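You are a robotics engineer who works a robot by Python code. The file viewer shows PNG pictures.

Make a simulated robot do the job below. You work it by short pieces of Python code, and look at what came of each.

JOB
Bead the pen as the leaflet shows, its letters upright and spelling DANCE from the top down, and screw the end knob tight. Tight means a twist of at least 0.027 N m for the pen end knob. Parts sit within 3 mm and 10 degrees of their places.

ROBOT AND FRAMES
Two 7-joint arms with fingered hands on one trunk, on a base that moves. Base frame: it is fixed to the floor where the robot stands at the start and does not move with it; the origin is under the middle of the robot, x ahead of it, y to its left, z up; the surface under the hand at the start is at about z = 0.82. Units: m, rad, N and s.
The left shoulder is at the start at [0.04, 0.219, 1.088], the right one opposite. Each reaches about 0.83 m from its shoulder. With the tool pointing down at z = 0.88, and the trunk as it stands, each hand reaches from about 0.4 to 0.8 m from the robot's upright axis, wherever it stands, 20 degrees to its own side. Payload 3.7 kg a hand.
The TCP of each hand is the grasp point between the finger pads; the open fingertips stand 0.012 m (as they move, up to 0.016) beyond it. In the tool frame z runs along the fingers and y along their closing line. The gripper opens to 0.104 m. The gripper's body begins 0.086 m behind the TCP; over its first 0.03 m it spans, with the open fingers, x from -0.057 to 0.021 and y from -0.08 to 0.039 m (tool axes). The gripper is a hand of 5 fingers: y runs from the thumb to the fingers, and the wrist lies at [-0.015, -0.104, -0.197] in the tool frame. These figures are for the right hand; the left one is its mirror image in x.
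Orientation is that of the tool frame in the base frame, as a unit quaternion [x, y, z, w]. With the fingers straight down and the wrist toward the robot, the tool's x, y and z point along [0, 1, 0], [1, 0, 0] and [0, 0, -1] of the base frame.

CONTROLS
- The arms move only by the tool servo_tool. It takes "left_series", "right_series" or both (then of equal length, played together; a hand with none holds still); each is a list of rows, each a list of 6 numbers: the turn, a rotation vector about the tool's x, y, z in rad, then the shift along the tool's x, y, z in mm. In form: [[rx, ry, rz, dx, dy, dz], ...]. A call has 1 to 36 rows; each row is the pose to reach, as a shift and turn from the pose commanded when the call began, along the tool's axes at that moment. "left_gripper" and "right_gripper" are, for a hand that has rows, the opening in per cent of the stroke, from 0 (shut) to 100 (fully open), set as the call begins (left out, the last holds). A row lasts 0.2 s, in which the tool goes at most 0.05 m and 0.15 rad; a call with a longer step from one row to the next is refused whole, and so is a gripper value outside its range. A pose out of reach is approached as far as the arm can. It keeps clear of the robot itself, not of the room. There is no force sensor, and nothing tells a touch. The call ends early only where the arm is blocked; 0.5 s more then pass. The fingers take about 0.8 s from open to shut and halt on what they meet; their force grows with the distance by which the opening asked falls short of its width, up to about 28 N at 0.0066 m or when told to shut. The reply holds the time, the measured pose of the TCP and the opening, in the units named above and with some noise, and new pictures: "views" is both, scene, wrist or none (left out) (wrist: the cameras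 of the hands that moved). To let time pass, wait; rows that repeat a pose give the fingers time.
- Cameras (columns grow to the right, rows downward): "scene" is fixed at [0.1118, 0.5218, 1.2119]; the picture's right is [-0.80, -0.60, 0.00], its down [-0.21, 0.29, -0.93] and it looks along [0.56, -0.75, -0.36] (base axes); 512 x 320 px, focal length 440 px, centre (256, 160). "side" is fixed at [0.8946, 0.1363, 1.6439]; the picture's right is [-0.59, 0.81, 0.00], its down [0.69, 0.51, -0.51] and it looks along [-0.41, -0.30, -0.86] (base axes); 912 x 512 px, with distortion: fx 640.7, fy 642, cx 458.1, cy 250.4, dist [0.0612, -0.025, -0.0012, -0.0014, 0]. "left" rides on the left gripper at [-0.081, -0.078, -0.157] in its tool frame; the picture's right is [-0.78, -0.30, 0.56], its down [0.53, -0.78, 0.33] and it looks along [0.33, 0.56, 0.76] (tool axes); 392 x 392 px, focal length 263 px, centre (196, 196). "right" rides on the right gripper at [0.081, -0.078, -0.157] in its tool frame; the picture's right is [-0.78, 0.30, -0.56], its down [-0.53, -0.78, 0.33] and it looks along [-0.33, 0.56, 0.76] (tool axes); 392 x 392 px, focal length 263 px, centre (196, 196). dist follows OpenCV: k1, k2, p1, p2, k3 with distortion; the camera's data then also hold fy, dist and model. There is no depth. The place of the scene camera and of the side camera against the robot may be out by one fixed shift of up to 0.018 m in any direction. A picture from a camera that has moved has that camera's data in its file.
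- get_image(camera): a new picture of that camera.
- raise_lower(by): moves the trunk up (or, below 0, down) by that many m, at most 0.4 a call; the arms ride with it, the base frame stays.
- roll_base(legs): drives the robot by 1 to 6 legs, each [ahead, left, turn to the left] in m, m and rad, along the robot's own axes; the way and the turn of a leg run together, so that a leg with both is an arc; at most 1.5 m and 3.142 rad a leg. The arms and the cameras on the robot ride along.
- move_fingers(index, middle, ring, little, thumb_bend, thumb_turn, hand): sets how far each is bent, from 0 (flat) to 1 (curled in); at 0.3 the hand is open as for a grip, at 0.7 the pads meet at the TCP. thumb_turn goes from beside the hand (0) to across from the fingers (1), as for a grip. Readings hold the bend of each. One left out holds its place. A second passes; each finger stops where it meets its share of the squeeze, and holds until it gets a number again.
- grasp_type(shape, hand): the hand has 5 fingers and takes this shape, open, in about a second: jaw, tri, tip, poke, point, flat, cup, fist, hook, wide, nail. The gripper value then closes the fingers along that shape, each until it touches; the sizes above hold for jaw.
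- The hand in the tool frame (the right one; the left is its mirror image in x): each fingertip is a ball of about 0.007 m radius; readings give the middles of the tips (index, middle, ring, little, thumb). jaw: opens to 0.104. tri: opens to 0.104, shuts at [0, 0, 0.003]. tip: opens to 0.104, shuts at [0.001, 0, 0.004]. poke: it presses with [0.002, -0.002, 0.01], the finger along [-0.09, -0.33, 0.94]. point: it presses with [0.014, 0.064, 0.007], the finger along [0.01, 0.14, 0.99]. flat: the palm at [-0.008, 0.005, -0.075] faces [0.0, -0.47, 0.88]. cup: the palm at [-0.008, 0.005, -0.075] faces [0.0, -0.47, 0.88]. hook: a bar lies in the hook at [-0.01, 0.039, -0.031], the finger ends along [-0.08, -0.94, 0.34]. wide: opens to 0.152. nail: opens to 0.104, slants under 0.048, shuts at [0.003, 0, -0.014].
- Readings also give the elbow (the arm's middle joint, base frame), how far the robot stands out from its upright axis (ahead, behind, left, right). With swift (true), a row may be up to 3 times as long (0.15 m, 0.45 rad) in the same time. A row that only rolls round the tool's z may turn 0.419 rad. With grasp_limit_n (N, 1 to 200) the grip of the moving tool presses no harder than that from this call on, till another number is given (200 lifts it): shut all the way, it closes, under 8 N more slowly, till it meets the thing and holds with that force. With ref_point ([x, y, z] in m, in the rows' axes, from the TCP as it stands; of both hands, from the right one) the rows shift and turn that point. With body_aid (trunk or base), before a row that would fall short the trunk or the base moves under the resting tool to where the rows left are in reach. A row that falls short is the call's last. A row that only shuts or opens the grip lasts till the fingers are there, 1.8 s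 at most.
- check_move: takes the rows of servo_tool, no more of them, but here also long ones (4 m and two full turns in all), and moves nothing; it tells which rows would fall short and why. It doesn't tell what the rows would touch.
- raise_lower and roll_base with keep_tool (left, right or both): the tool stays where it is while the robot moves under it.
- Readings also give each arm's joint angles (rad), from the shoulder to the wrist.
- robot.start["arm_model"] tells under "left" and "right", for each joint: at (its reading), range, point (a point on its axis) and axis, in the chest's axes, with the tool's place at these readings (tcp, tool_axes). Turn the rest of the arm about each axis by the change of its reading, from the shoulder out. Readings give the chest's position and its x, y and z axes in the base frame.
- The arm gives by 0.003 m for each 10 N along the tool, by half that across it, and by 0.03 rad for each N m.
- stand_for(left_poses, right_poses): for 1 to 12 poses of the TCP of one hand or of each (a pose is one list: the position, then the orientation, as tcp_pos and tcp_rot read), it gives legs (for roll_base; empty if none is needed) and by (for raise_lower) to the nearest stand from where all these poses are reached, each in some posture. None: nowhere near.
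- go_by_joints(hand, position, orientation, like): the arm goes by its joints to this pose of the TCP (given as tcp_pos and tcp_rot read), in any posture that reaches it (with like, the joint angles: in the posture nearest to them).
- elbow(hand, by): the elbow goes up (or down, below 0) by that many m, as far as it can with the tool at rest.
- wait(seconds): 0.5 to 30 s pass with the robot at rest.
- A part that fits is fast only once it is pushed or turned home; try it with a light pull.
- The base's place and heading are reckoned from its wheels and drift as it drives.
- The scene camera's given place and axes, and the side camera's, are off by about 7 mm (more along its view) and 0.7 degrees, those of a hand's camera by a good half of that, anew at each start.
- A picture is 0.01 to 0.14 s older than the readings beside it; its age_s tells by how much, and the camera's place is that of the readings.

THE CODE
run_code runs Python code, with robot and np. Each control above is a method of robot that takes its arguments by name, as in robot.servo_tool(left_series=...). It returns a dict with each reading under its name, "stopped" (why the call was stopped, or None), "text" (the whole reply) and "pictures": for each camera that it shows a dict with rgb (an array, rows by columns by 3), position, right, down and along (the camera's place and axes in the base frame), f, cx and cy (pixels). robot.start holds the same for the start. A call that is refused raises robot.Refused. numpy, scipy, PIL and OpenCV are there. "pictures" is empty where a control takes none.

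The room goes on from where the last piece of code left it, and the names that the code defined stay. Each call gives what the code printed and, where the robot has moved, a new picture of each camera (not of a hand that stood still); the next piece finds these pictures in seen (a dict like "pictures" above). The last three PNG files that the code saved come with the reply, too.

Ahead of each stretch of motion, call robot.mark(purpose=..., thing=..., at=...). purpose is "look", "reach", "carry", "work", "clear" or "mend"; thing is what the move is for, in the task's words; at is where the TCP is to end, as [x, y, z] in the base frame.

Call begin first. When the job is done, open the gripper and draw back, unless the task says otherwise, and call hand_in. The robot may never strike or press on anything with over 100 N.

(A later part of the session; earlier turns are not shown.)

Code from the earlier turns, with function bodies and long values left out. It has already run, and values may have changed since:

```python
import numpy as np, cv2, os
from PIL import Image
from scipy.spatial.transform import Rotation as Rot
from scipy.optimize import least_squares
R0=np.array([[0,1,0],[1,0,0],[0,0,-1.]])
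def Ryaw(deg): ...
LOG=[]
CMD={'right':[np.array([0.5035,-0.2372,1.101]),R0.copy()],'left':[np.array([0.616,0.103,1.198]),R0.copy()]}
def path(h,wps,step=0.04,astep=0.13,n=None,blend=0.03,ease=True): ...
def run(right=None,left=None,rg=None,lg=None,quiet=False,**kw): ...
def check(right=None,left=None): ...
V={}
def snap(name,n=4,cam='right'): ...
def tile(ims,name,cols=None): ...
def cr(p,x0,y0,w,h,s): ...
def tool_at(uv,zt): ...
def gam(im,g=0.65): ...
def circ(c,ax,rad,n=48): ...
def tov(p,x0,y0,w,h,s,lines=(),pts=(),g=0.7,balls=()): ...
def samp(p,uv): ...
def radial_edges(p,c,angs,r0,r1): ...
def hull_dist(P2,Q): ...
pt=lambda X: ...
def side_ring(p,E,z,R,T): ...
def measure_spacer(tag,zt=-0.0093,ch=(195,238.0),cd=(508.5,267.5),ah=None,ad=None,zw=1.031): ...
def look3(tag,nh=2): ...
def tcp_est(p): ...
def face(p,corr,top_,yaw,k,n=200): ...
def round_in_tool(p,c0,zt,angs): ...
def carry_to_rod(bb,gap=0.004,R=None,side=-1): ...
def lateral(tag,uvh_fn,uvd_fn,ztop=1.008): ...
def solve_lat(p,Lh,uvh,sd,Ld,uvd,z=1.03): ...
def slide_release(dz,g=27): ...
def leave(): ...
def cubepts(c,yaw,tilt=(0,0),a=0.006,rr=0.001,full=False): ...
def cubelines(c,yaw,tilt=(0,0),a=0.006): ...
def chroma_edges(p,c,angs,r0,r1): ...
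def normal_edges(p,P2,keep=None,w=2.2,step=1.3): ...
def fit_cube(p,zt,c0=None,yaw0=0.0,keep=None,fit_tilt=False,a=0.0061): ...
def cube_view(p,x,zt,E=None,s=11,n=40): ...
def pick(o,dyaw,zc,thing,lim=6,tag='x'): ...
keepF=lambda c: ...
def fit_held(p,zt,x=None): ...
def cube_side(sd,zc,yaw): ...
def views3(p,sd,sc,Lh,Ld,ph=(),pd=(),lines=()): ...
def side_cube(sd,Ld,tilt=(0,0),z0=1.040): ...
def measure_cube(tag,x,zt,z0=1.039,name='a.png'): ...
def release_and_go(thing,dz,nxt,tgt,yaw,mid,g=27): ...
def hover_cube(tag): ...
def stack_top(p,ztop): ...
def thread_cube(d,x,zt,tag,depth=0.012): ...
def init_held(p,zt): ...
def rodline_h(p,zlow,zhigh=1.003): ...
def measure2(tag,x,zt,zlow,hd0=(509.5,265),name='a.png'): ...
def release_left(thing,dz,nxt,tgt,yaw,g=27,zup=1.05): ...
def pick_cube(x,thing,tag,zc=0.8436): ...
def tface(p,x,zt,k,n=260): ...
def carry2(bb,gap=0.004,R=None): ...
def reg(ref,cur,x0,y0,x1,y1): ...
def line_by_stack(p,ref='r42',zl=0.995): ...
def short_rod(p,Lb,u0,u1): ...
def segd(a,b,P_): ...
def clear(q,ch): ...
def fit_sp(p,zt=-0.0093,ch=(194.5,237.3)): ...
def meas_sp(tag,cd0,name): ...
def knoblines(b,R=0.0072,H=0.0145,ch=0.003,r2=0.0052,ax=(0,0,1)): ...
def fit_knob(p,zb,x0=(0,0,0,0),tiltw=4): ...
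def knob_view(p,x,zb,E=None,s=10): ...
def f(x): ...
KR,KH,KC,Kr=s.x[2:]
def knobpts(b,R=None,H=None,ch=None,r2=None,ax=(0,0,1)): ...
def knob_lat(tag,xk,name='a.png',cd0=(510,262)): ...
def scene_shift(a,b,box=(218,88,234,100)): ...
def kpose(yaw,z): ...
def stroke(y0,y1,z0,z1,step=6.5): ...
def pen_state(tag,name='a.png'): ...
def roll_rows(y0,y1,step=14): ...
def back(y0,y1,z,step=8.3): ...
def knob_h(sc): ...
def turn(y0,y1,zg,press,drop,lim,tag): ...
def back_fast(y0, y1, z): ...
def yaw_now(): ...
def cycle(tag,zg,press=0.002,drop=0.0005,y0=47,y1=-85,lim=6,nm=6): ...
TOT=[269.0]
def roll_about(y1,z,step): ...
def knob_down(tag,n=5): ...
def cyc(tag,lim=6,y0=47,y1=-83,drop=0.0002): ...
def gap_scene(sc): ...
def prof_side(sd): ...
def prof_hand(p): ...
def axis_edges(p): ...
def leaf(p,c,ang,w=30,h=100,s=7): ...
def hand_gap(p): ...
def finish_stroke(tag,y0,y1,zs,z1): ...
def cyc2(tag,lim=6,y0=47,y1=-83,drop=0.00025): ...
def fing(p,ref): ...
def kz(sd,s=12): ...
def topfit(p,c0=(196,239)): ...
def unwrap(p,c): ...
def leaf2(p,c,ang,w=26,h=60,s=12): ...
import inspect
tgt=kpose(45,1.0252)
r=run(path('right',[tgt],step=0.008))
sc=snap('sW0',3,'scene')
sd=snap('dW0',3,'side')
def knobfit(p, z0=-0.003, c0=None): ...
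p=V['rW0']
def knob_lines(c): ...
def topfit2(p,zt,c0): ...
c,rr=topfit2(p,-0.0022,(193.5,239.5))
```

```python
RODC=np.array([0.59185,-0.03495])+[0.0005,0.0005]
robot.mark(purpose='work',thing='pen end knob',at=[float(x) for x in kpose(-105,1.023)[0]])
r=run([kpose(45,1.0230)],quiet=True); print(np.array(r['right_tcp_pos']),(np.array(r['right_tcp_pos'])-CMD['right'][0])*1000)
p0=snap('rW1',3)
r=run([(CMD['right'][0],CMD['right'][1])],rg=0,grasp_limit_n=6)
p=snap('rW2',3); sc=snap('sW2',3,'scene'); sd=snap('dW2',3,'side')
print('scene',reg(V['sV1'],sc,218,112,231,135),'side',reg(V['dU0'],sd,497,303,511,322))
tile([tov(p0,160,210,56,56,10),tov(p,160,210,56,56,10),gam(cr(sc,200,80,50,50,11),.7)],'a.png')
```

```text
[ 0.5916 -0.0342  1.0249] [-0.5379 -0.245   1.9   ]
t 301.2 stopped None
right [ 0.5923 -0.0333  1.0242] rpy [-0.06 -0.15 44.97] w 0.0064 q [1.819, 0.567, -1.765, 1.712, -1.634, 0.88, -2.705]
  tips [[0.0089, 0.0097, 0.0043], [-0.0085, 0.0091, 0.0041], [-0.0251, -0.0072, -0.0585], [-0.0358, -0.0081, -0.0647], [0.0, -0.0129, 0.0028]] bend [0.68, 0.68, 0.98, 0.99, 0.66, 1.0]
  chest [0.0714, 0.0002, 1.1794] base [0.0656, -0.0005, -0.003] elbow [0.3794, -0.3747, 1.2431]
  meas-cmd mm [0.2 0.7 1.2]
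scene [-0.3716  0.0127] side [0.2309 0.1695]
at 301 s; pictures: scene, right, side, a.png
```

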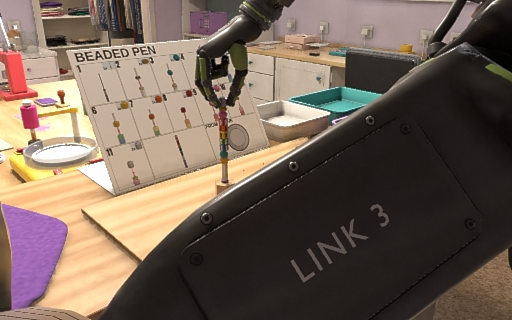

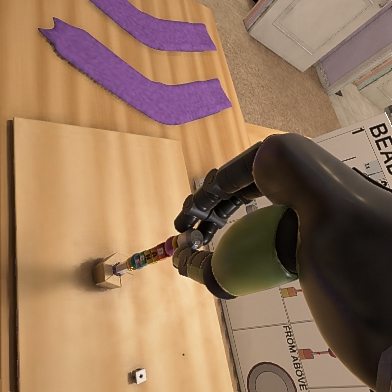

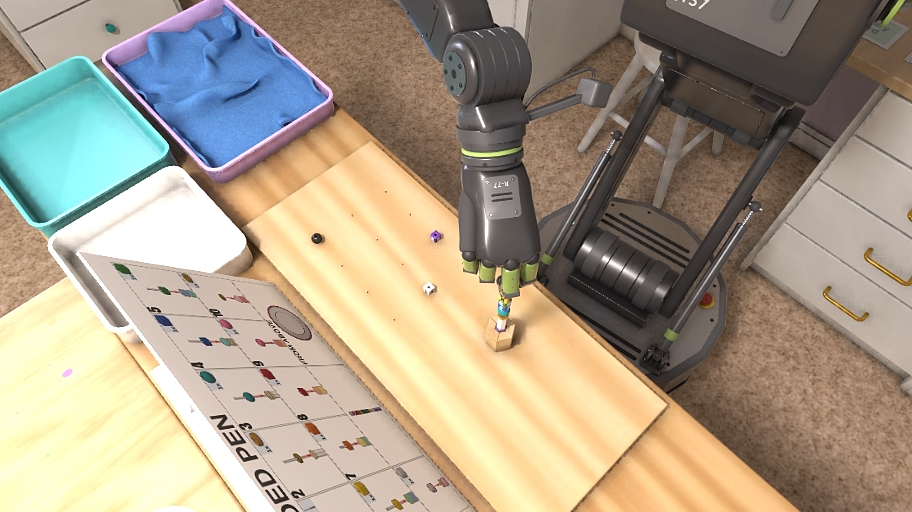

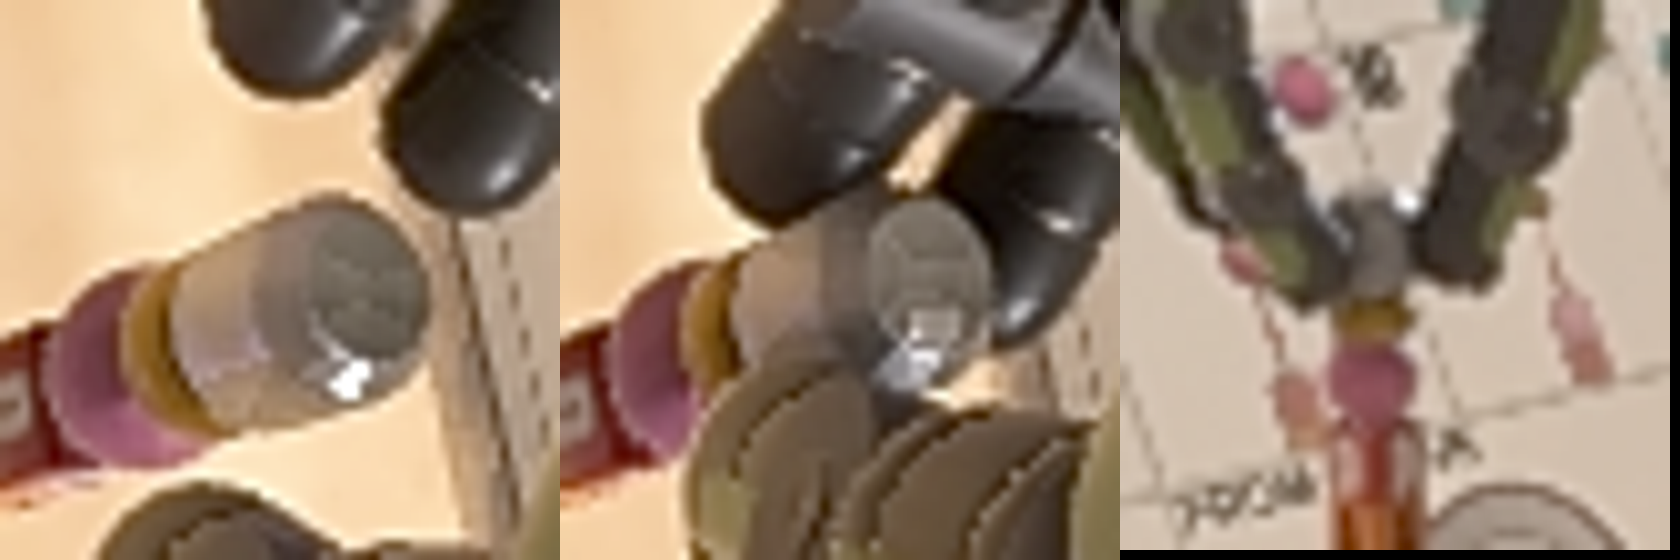

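```python
def lean(sc,sd):
    a=reg(V['sV1'],sc,218,116,231,137); b=reg(V['dU0'],sd,497,303,511,322); h=reg(V['dU0'],sd,487,325,515,352)
    w=a[0]/0.58*1.2*np.array([-0.8,-0.6])+b[0]/0.87*1.9*np.array([-0.59,0.81])
    return w,a,b,h
def rep(tag):
    sc=snap('s'+tag,2,'scene'); sd=snap('d'+tag,2,'side'); p=snap('r'+tag,2); r=LOG[-1]
    w,a,b,h=lean(sc,sd)
    print(tag,'t',r['time_s'],'yaw %.0f'%yaw_now(),'tip mm',w.round(2),'scene',a.round(2),'side',b.round(2),'holder',h.round(2),'m-c',((np.array(r['right_tcp_pos'])-CMD['right'][0])*1000).round(1),'tips',[r['right_fingertips'][i] for i in (0,1,4)])
    return p,sc,sd,w,h
rep('W2b')
r=run(stroke(45,-30,1.0230,1.0229,8.3),quiet=True); TOT[0]+=75
p,sc,sd,w,h=rep('W3'); print(r['right_joint angles'],r['right_elbow'],r['chest position'])
tile([tov(V['rW2'],160,210,56,56,10),tov(p,160,210,56,56,10),gam(cr(sc,200,80,50,50,11),.7)],'a.png')
```

```text
W2b t 301.2 yaw 45 tip mm [0.27 0.9 ] scene [-0.36  0.03] side [0.25 0.2 ] holder [0.01 0.01] m-c [0.2 0.7 1.2] tips [[0.0089, 0.0097, 0.0043], [-0.0085, 0.0091, 0.0041], [0.0, -0.0129, 0.0028]]
W3 t 304.0 yaw -30 tip mm [ 1.08 -0.82] scene [-0.19 -0.  ] side [-0.6   0.12] holder [-0.02  0.01] m-c [-0.7 -0.8  2.8] tips [[0.0089, 0.0097, 0.0043], [-0.0085, 0.0091, 0.0041], [0.0, -0.0129, 0.0028]]
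[1.923, 0.229, -1.862, 1.648, -1.854, 1.555, -1.21] [0.4052, -0.2717, 1.2823] [0.0703, 0.0013, 1.1783]
at 304 s; pictures: scene, right, side, a.png
```

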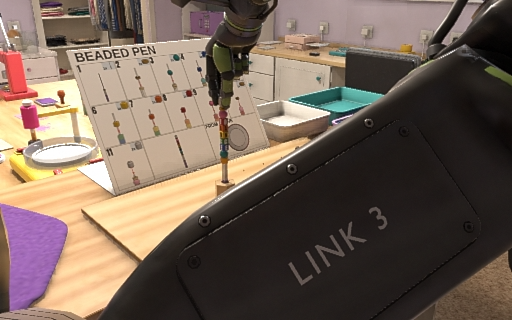

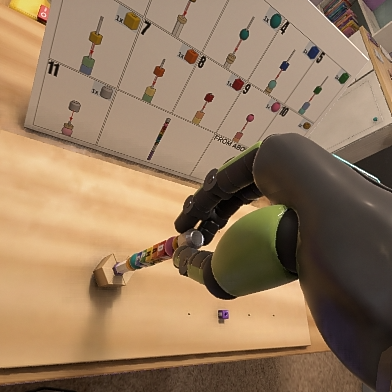

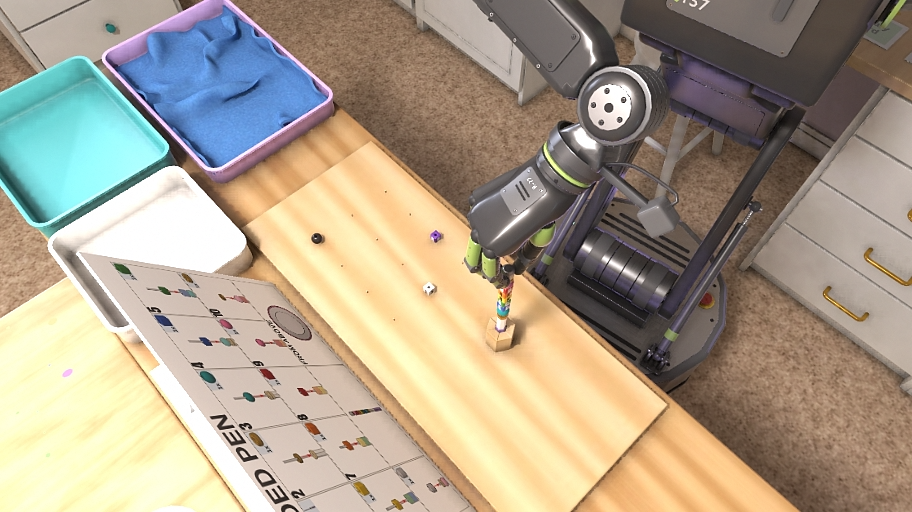

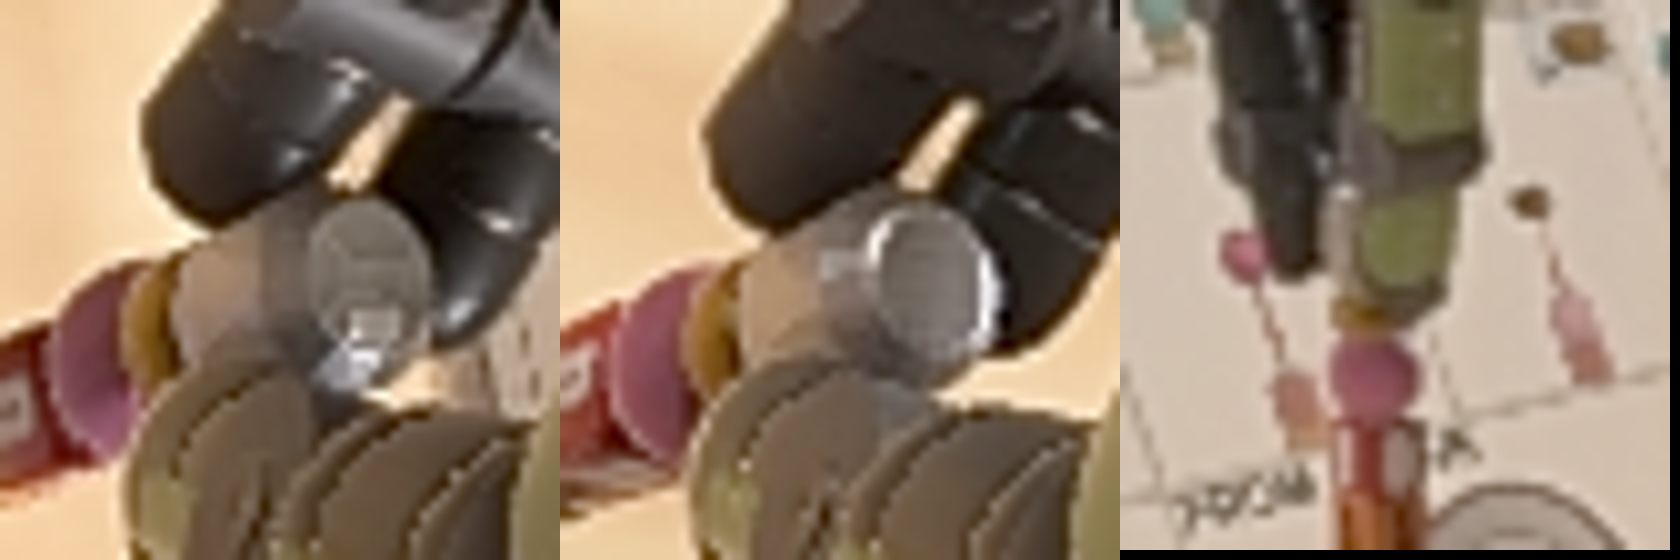

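```python
def stroke_b(y0,y1,z0,z1,step=8.3,nb=4):
    pts=stroke(y0,y1,z0,z1,step); d=CMD['right'][0]-kpose(y0,z0)[0]
    return [(p+d*max(0,1-(i+1)/nb),R) for i,(p,R) in enumerate(pts)]
AX=np.array([0.0003,0.0007,0.0]); RODC=RODC+[0,0.00075]
r=run(stroke_b(-30,-105,1.0229,1.0228),quiet=True); TOT[0]+=75
p,sc,sd,w,h=rep('W4'); print(r['right_joint angles'],r['right_elbow'],r['chest position'])
tile([tov(V['rW3'],160,210,56,56,10),tov(p,160,210,56,56,10),gam(cr(sc,200,80,50,50,11),.7)],'a.png')
```

```text
W4 t 306.7 yaw -105 tip mm [0.23 0.55] scene [-0.25  0.02] side [0.14 0.01] holder [0.01 0.01] m-c [0.7 0.8 0.7] tips [[0.0089, 0.0097, 0.0043], [-0.0085, 0.0091, 0.0041], [0.0004, -0.0119, 0.0037]]
[1.859, -0.168, -2.014, 0.845, -1.292, 2.005, -0.443] [0.4077, -0.1477, 1.256] [0.0707, 0.0017, 1.1781]
at 307 s; pictures: scene, right, side, a.png
```

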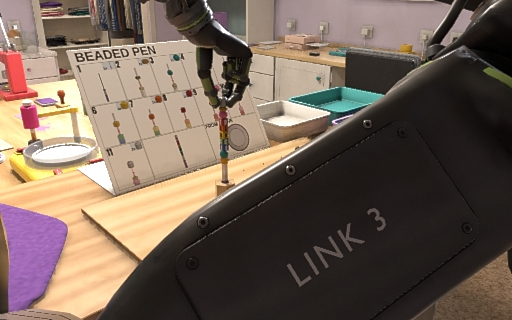

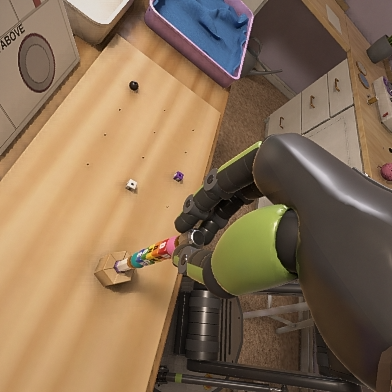

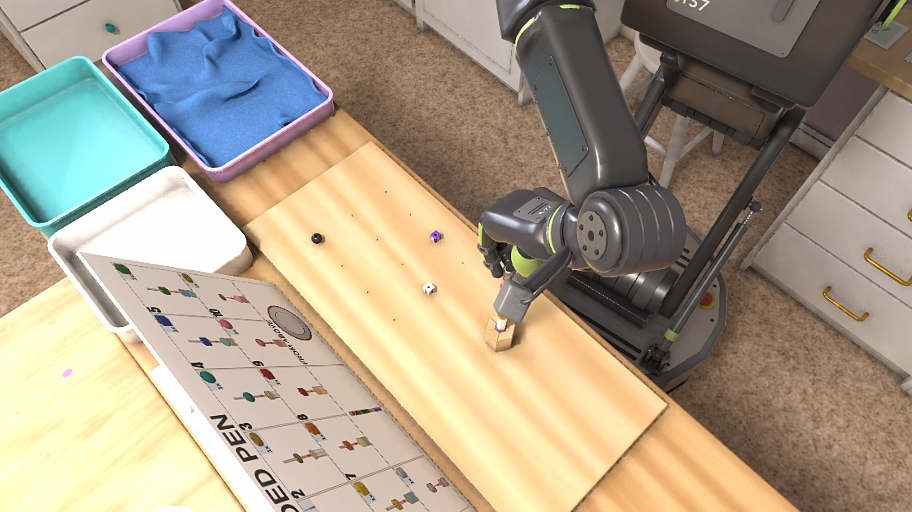

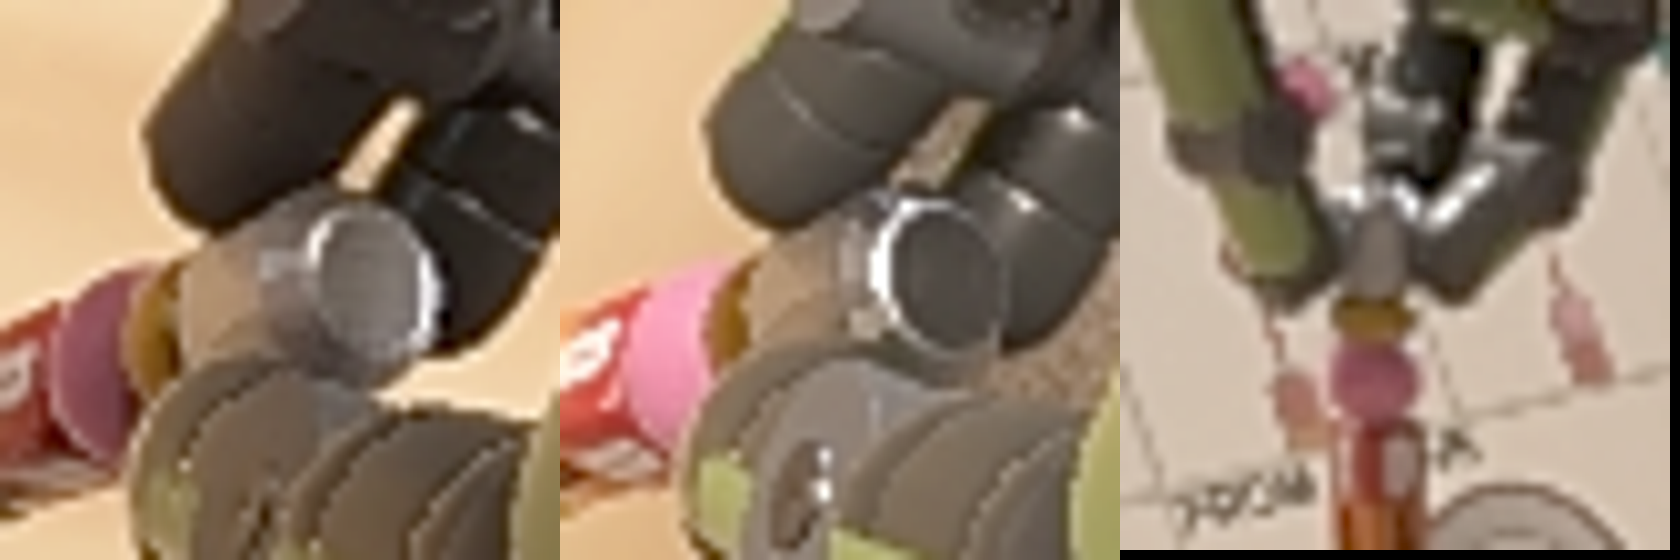

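```python
def open_back(y1=45,step=14,rg=26):
    y0=yaw_now(); n=int(np.ceil(abs(y1-y0)/step))+1; w=np.ones(n); w[0]=0.55; w[-1]=0.4; u=np.r_[0,np.cumsum(w)/w.sum()]
    p0,Rc=CMD['right']; c=p0+Rc@AX
    rows=[[0,0,float(-np.radians(y1-y0)*t),0,0,0] for t in u]
    r=robot.servo_tool(right_series=rows,right_gripper=rg,ref_point=[float(AX[0]),float(AX[1]),0.0])
    Rn=Ryaw(y1); CMD['right']=[c-Rn@AX,Rn]; r['cmd']={h:[c_[0].copy(),c_[1].copy()] for h,c_ in CMD.items()}; LOG.append(r)
    if r['stopped']: print('STOPPED',r['text'])
    return r
def sc_prof(sc):
    # vertical profile through the knob and the top beads in the scene picture
    vs=np.arange(93,125,0.05)
    return vs,np.mean([samp(sc,np.c_[np.full_like(vs,223.4+o),vs]) for o in np.arange(-2,2.1,0.5)],0)
def sink(sc,ref='sW0'):
    k=reg(V[ref],sc,219,95,229,106); s=reg(V[ref],sc,218,112,231,135)
    return k,s,(k[1]-s[1])/0.56
r=open_back()
sc=snap('sW5',5,'scene'); sd=snap('dW5',2,'side'); p=snap('rW5',3)
print(r['time_s'],(np.array(r['right_tcp_pos'])-CMD['right'][0])*1000,r['right_joint angles'],r['right_elbow'])
print(lean(sc,sd)); print(sink(sc))
tile([tov(V['rW1'],160,210,56,56,10),tov(p,160,210,56,56,10),gam(cr(sc,200,80,50,50,11),.7)],'a.png')
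```

```text
310.5 [-0.4672 -0.1929  1.8   ] [1.845, 0.565, -1.792, 1.707, -1.604, 0.86, -2.717] [0.3782, -0.3718, 1.2517]
(array([ 0.0616, -0.0976]), array([0.0037, 0.0107]), array([-0.0526,  0.0083]), array([-0.0182,  0.0025]))
(array([0.0235, 0.006 ]), array([0.0104, 0.0091]), np.float64(-0.005655905701552301))
at 310 s; pictures: scene, right, side, a.png
```

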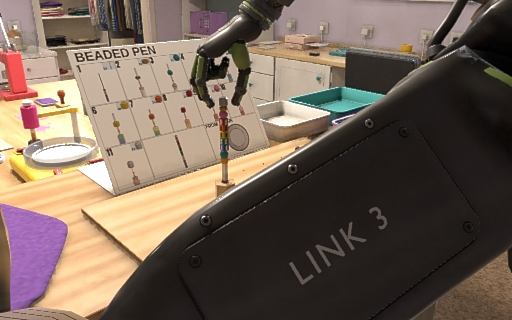

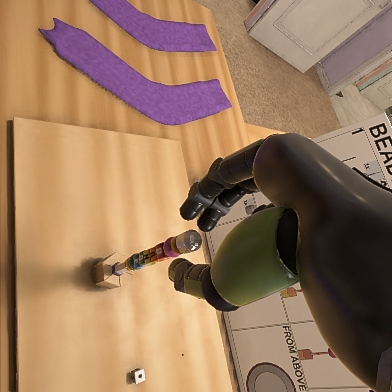

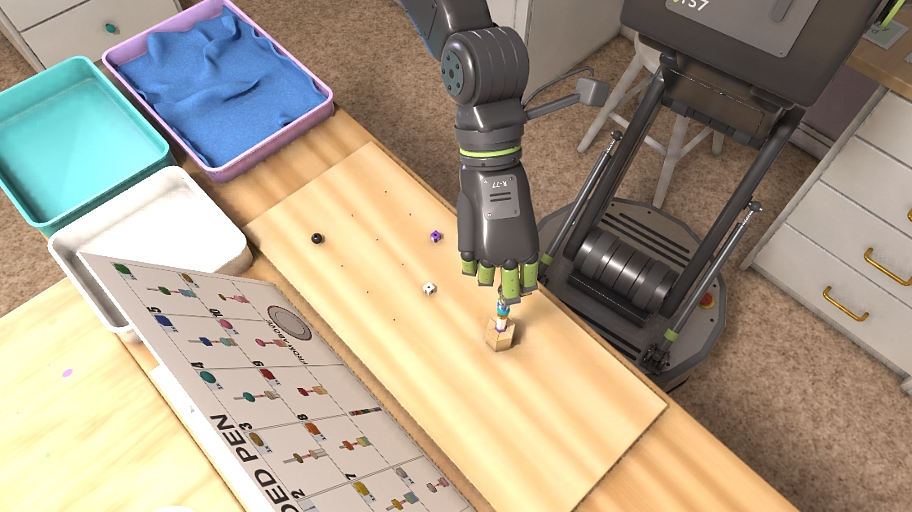

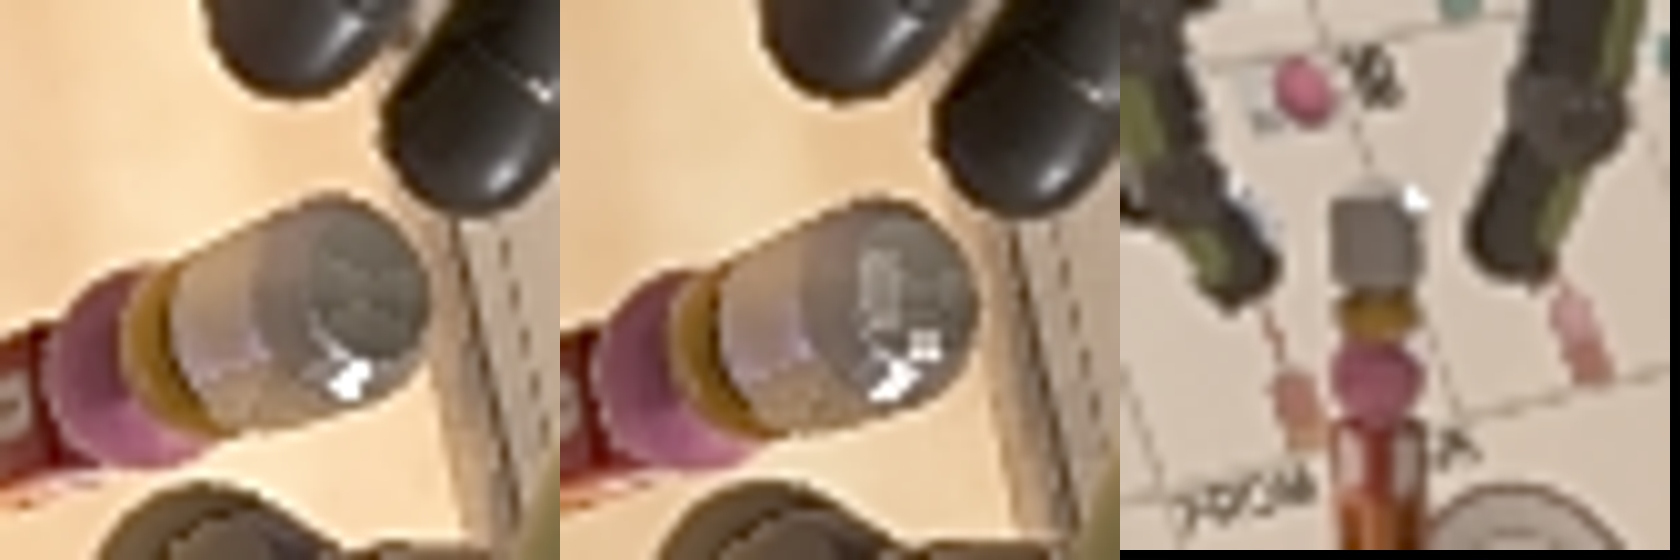

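```python
outs=[]
for nm,c0 in (('rW1',(196.3,239)),('rW5',(195.5,239.3)),('rW2',(196.9,236.9)),('rW3',(197.3,237.6)),('rW4',(197.8,237.4))):
    p=V[nm]; c=topfit(p,c0); u=unwrap(p,c); print(nm,c*1000)
    u=u-u.min((0,1)); u=u/np.percentile(u,97); outs.append(cv2.resize((np.clip(u,0,1)**0.8*255).astype(np.uint8),None,fx=3,fy=2.5,interpolation=cv2.INTER_CUBIC))
tile(outs,'a.png',1)
for nm in ('sV1','sW0','sW5'):
    vs,v=sc_prof(V[nm]); 
    b=np.gradient(v[:,2],vs); L_=np.gradient(v.mean(1),vs)
    print(nm,[round(float(vs[np.argmin(np.where((vs>a)&(vs<b_),g,1e9))]),2) for g,a,b_ in ((L_,95,100),(b,104,109))], np.round(V[nm]['rgb'][94:113,222:225].astype(float).mean(1)[:,2]))
```

```text
rW1 [-1.0554  1.108  -4.5   ]
rW5 [-0.3573  0.5306 -4.5   ]
rW2 [-0.6497  2.1754 -4.5   ]
rW3 [-1.1562  2.2617 -4.5   ]
rW4 [-1.7727  2.4594 -4.5   ]
sV1 [97.95, 106.1] [137. 143. 118. 105.  68.  68.  70.  71.  70.  69.  71.  73.  37.  20.  20.  21.  34.  38.  47.]
sW0 [97.95, 106.15] [137. 144. 119. 105.  59.  59.  60.  60.  60.  60.  61.  62.  33.  19.  19.  20.  34.  31.  39.]
sW5 [97.95, 106.15] [137. 143. 122. 109.  57.  57.  60.  60.  61.  61.  61.  63.  33.  19.  19.  22.  35.  33.  41.]
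at 310 s; pictures: a.png
```

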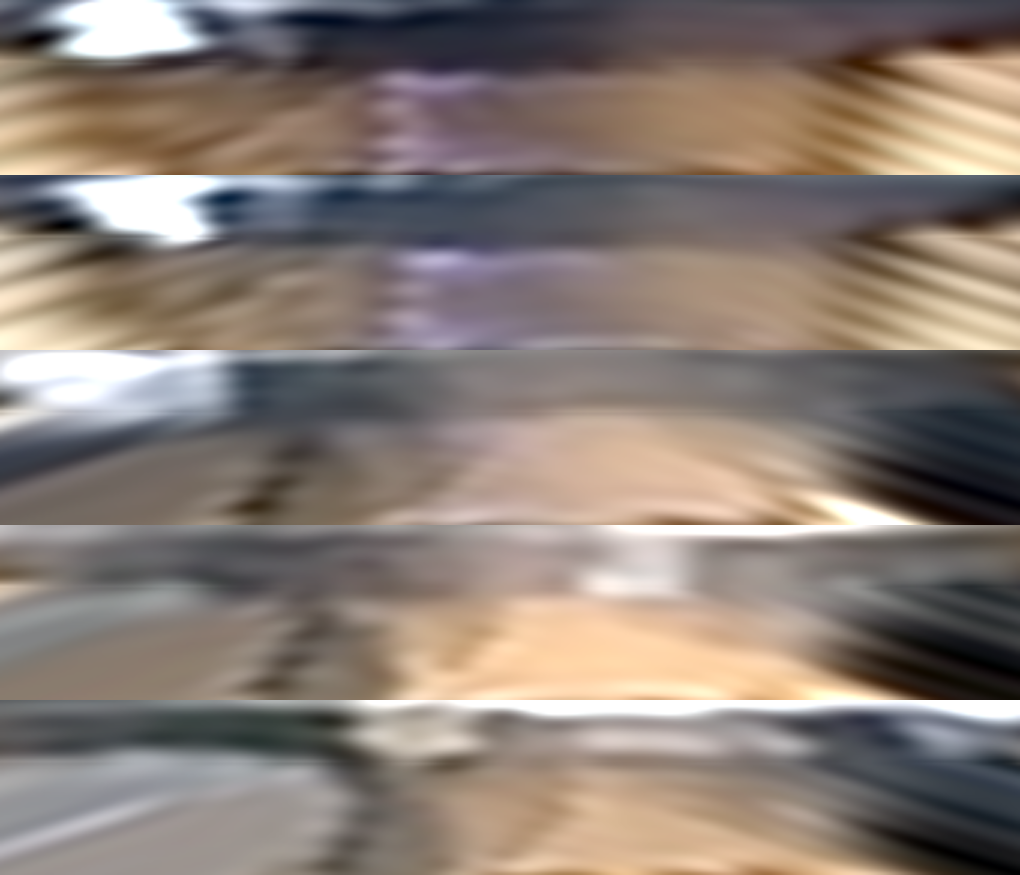

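```python
def gap45(p,plot=False):
    # distances along the pen's axis in the hand picture (open hand, yaw 45): pink/gold edge, gold/dark, dark/knob, knob top rim
    g=p['rgb'].astype(float)
    c=topfit(p,(195.7,239.2)); a=pt([c])[0]; b=pt([c+[0,0,0.02]])[0]; d=(a-b)/np.linalg.norm(a-b); nn=np.array([-d[1],d[0]])
    ss=np.arange(-34,12,0.05); res=[]
    offs=np.arange(-3,3.1,0.5)
    v=np.mean([samp(p,a+o*nn+(ss[:,None]+sg*o*o/16)*d) for o in offs for sg in (1,)],0)
    v2=np.mean([samp(p,a+o*nn+(ss[:,None]-o*o/16)*d) for o in offs],0)
    def cen(gr,lo,hi):
        m=(ss>lo)&(ss<hi); i=np.argmax(np.where(m,gr,-1e9)); w=np.clip(gr-0.4*gr[i],0,None)*(np.abs(ss-ss[i])<1.3); return float((w*ss).sum()/w.sum())
    e1=cen(-np.gradient(v[:,2]-v[:,1],ss),-28,-20.5)
    e3=cen(np.gradient(v[:,2],ss),-21,-15)
    e4=cen(np.gradient(v2[:,0],ss),4,10)
    if plot: return ss,v,v2
    return np.round([e3-e1,e4-e1],2)
for nm in ('rW0','rW1','rW5'): print(nm,gap45(V[nm]))
W=Image.new('RGB',(920,520),'white'); from PIL import ImageDraw; D=ImageDraw.Draw(W)
for k,nm in enumerate(('rW1','rW5')):
    ss,v,v2=gap45(V[nm],True)
    for j,col in enumerate(('red','green','blue')): D.line([(float((s+34)*20),float(255+260*k-x)) for s,x in zip(ss,v[:,j])],fill=col)
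W.save('a.png')
```

```text
rW0 [ 5.12 31.26]
rW1 [ 5.31 31.71]
rW5 [ 5.14 31.68]
at 310 s; pictures: a.png
```

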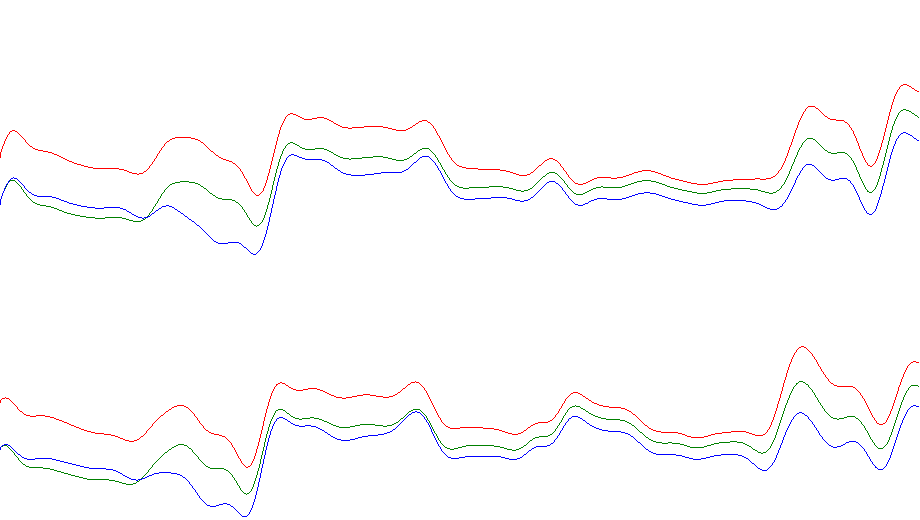

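```python
HIST=[]
def cyc3(tag,lim=6,drop=0.0002,y1=-105):
    z=CMD['right'][0][2]
    pts=[(CMD['right'][0],CMD['right'][1])]+stroke_b(45,y1,z,z-drop)
    r=run(pts,rg=0,grasp_limit_n=lim,quiet=True); TOT[0]+=45-y1
    pe=snap('r'+tag+'e',2); se=snap('s'+tag+'e',1,'scene'); a=reg(V['sV1'],se,218,116,231,137)
    tips=[r['right_fingertips'][i] for i in (0,1,4)]; mc=((np.array(r['right_tcp_pos'])-CMD['right'][0])*1000).round(1)
    yw=Rot.from_matrix(Rot.from_quat(r['right_tcp_rot']).as_matrix()@R0.T).as_euler('xyz',degrees=True).round(1)
    print(tag,'end: scene',a.round(2),'m-c',mc,'rpy',yw,'tips',tips)
    if r['stopped'] or np.abs(a).max()>1.5: print('check!'); return None
    r=open_back()
    sc=snap('s'+tag,3,'scene'); sd=snap('d'+tag,2,'side'); p=snap('r'+tag,4)
    w,a,b,h=lean(sc,sd); g=gap45(p); k=sink(sc)[2]; HIST.append((tag,TOT[0],g,k))
    print('   t',r['time_s'],'turned',TOT[0],'gap',g,'scene sink %.2f'%k,'tip',w.round(2),'dz',a[1].round(2),'holder',h.round(2),'z %.4f'%CMD['right'][0][2],'knob',(topfit(p,(195.7,239.2))[:2]*1000).round(1))
    if r['stopped'] or np.abs(w).max()>2 or np.abs(h).max()>0.6: print('check!'); return None
    return [tov(pe,165,215,46,46,7),tov(p,165,215,46,46,7),gam(cr(sc,211,92,26,26,12.4),.7)]
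ims=[]
for k in range(3):
    o=cyc3('X%d'%k)
    if o is None: break
    ims+=o
if ims: tile(ims,'a.png',3)
```

```text
X0 end: scene [-0.68  0.09] m-c [-0.5 -0.1  2.2] rpy [   0.     0.  -104.9] tips [[0.009, 0.009, 0.0039], [-0.0081, 0.0089, 0.0054], [0.0009, -0.0134, 0.0031]]
   t 319.4 turned 1739.0 gap [ 5.31 31.71] scene sink -0.08 tip [-0.11 -0.12] dz -0.07 holder [-0.02 -0.01] z 1.0226 knob [-0.5  0.9]
X1 end: scene [0.16 0.01] m-c [-0.  -0.5  2.2] rpy [  -0.1   -0.1 -104.7] tips [[0.0093, 0.0061, 0.0041], [-0.0092, 0.012, 0.0037], [0.0003, -0.0125, 0.0025]]
   t 328.5 turned 1889.0 gap [ 5.47 32.08] scene sink -0.04 tip [ 0.17 -0.26] dz 0.01 holder [-0.04  0.01] z 1.0224 knob [-0.4  0.7]
X2 end: scene [-2.81  0.08] m-c [-2.1 -0.6  1.2] rpy [  -0.2   -0.5 -105.3] tips [[0.0081, 0.0093, 0.0035], [-0.0096, 0.0053, 0.0027], [-0.0047, -0.0056, 0.0023]]
check!
at 334 s; pictures: scene, right, side, a.png
```

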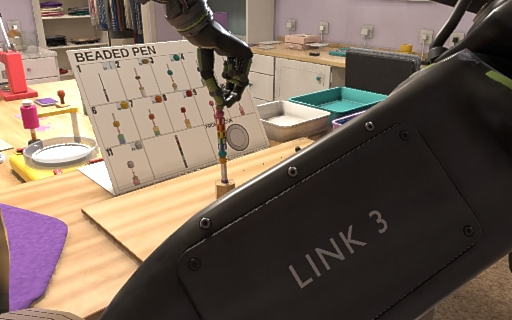

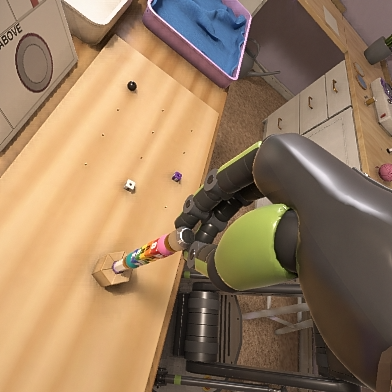

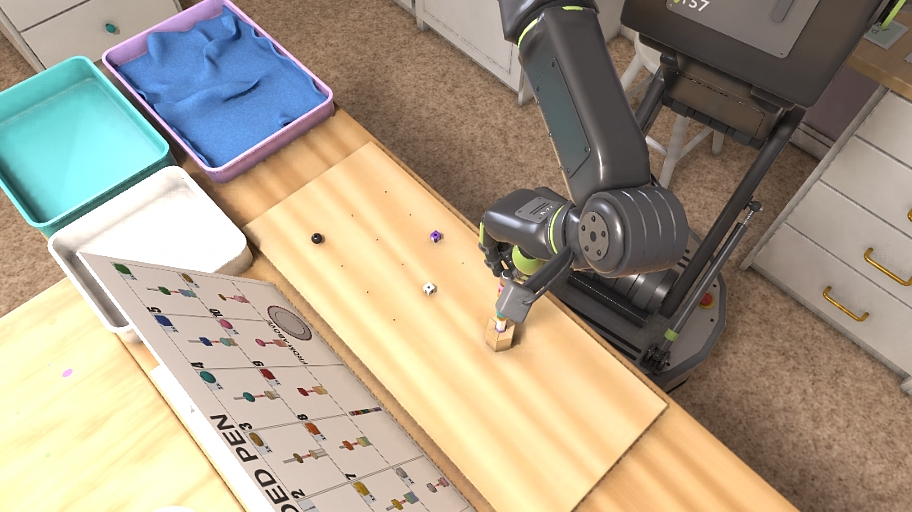

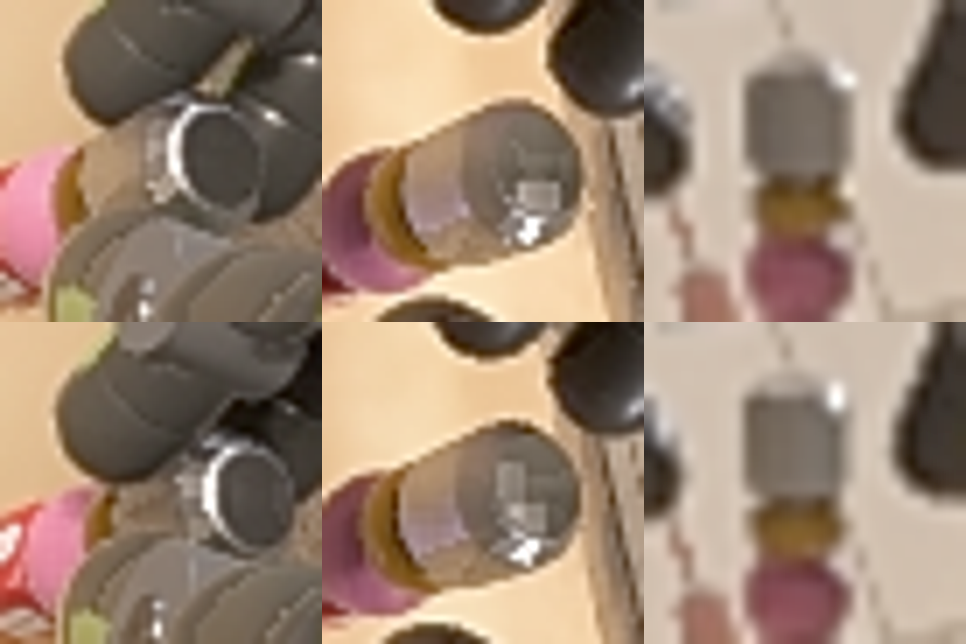

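```python
p=snap('rY0',4); sc=snap('sY0',4,'scene'); sd=snap('dY0',3,'side')
print(lean(sc,sd)); print(reg(V['sV1'],sc,218,160,231,182))
tile([tov(p,140,200,80,80,8),gam(cr(sc,190,80,70,128,5),.7),gam(cr(sd,470,290,70,70,9),.7)],'a.png')
```

```text
(array([4.747 , 3.3808]), array([-2.8169,  0.0761]), array([-0.0656,  2.0127]), array([0.0004, 0.033 ]))
[-0.9263 -0.0034]
at 334 s; pictures: a.png
```

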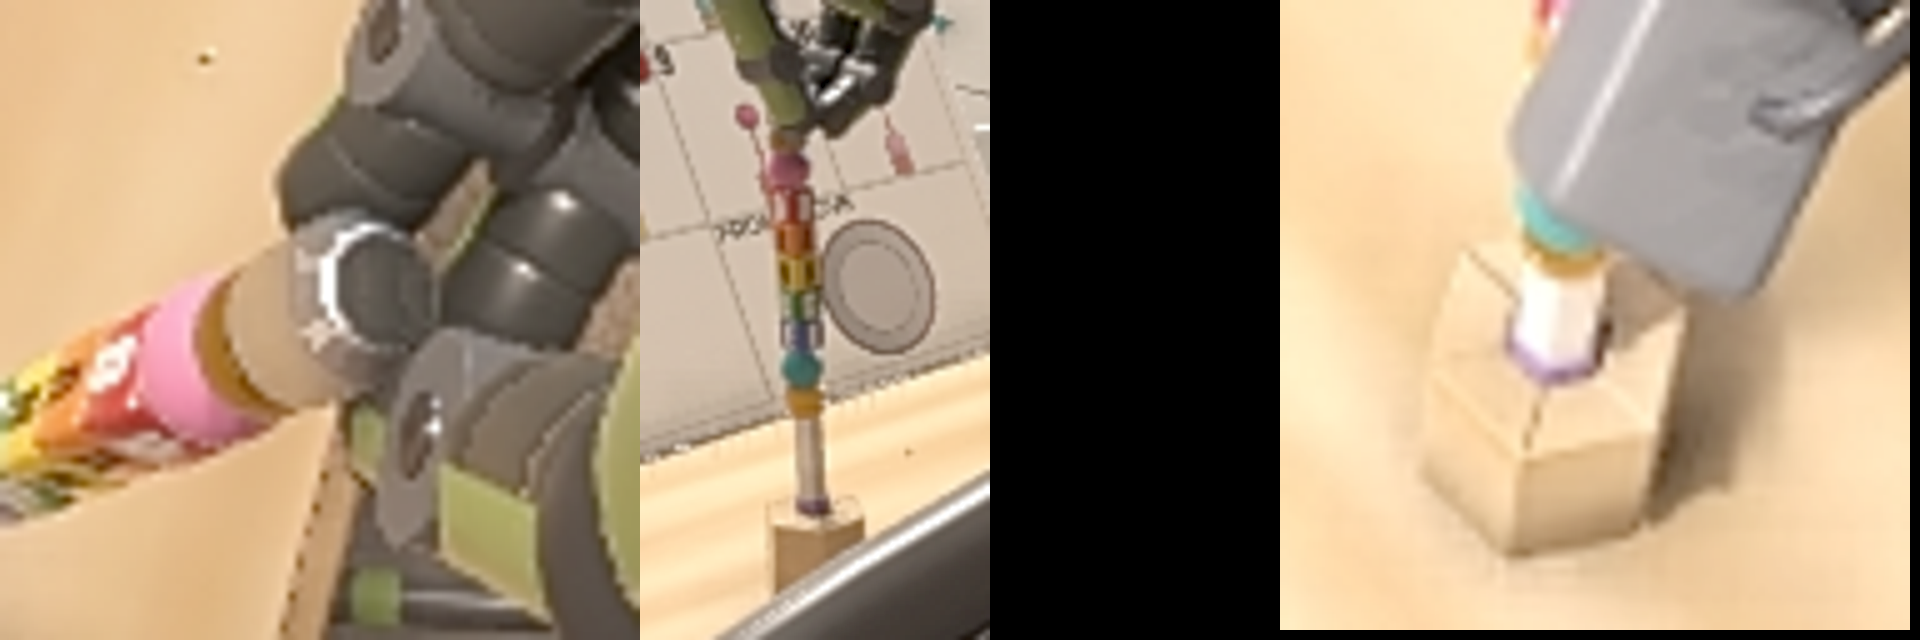

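```python
robot.mark(purpose='mend',thing='pen end knob',at=[float(x) for x in CMD['right'][0]])
r=run([(CMD['right'][0],CMD['right'][1])],rg=26,quiet=True)
p=snap('rY1',5); sc=snap('sY1',4,'scene'); sd=snap('dY1',3,'side')
print(lean(sc,sd)); print(reg(V['sV1'],sc,218,160,231,182)); print(hand_gap(p))
tile([tov(p,140,200,80,80,8),gam(cr(sc,190,80,70,128,5),.7)],'a.png')
```

```text
(array([-1.3963,  1.7324]), array([ 0.0525, -0.0035]), array([1.0162, 0.9762]), array([-0.0416, -0.0002]))
[ 0.0229 -0.0302]
(5.05, 30.75)
at 335 s; pictures: scene, right, side, a.png
```

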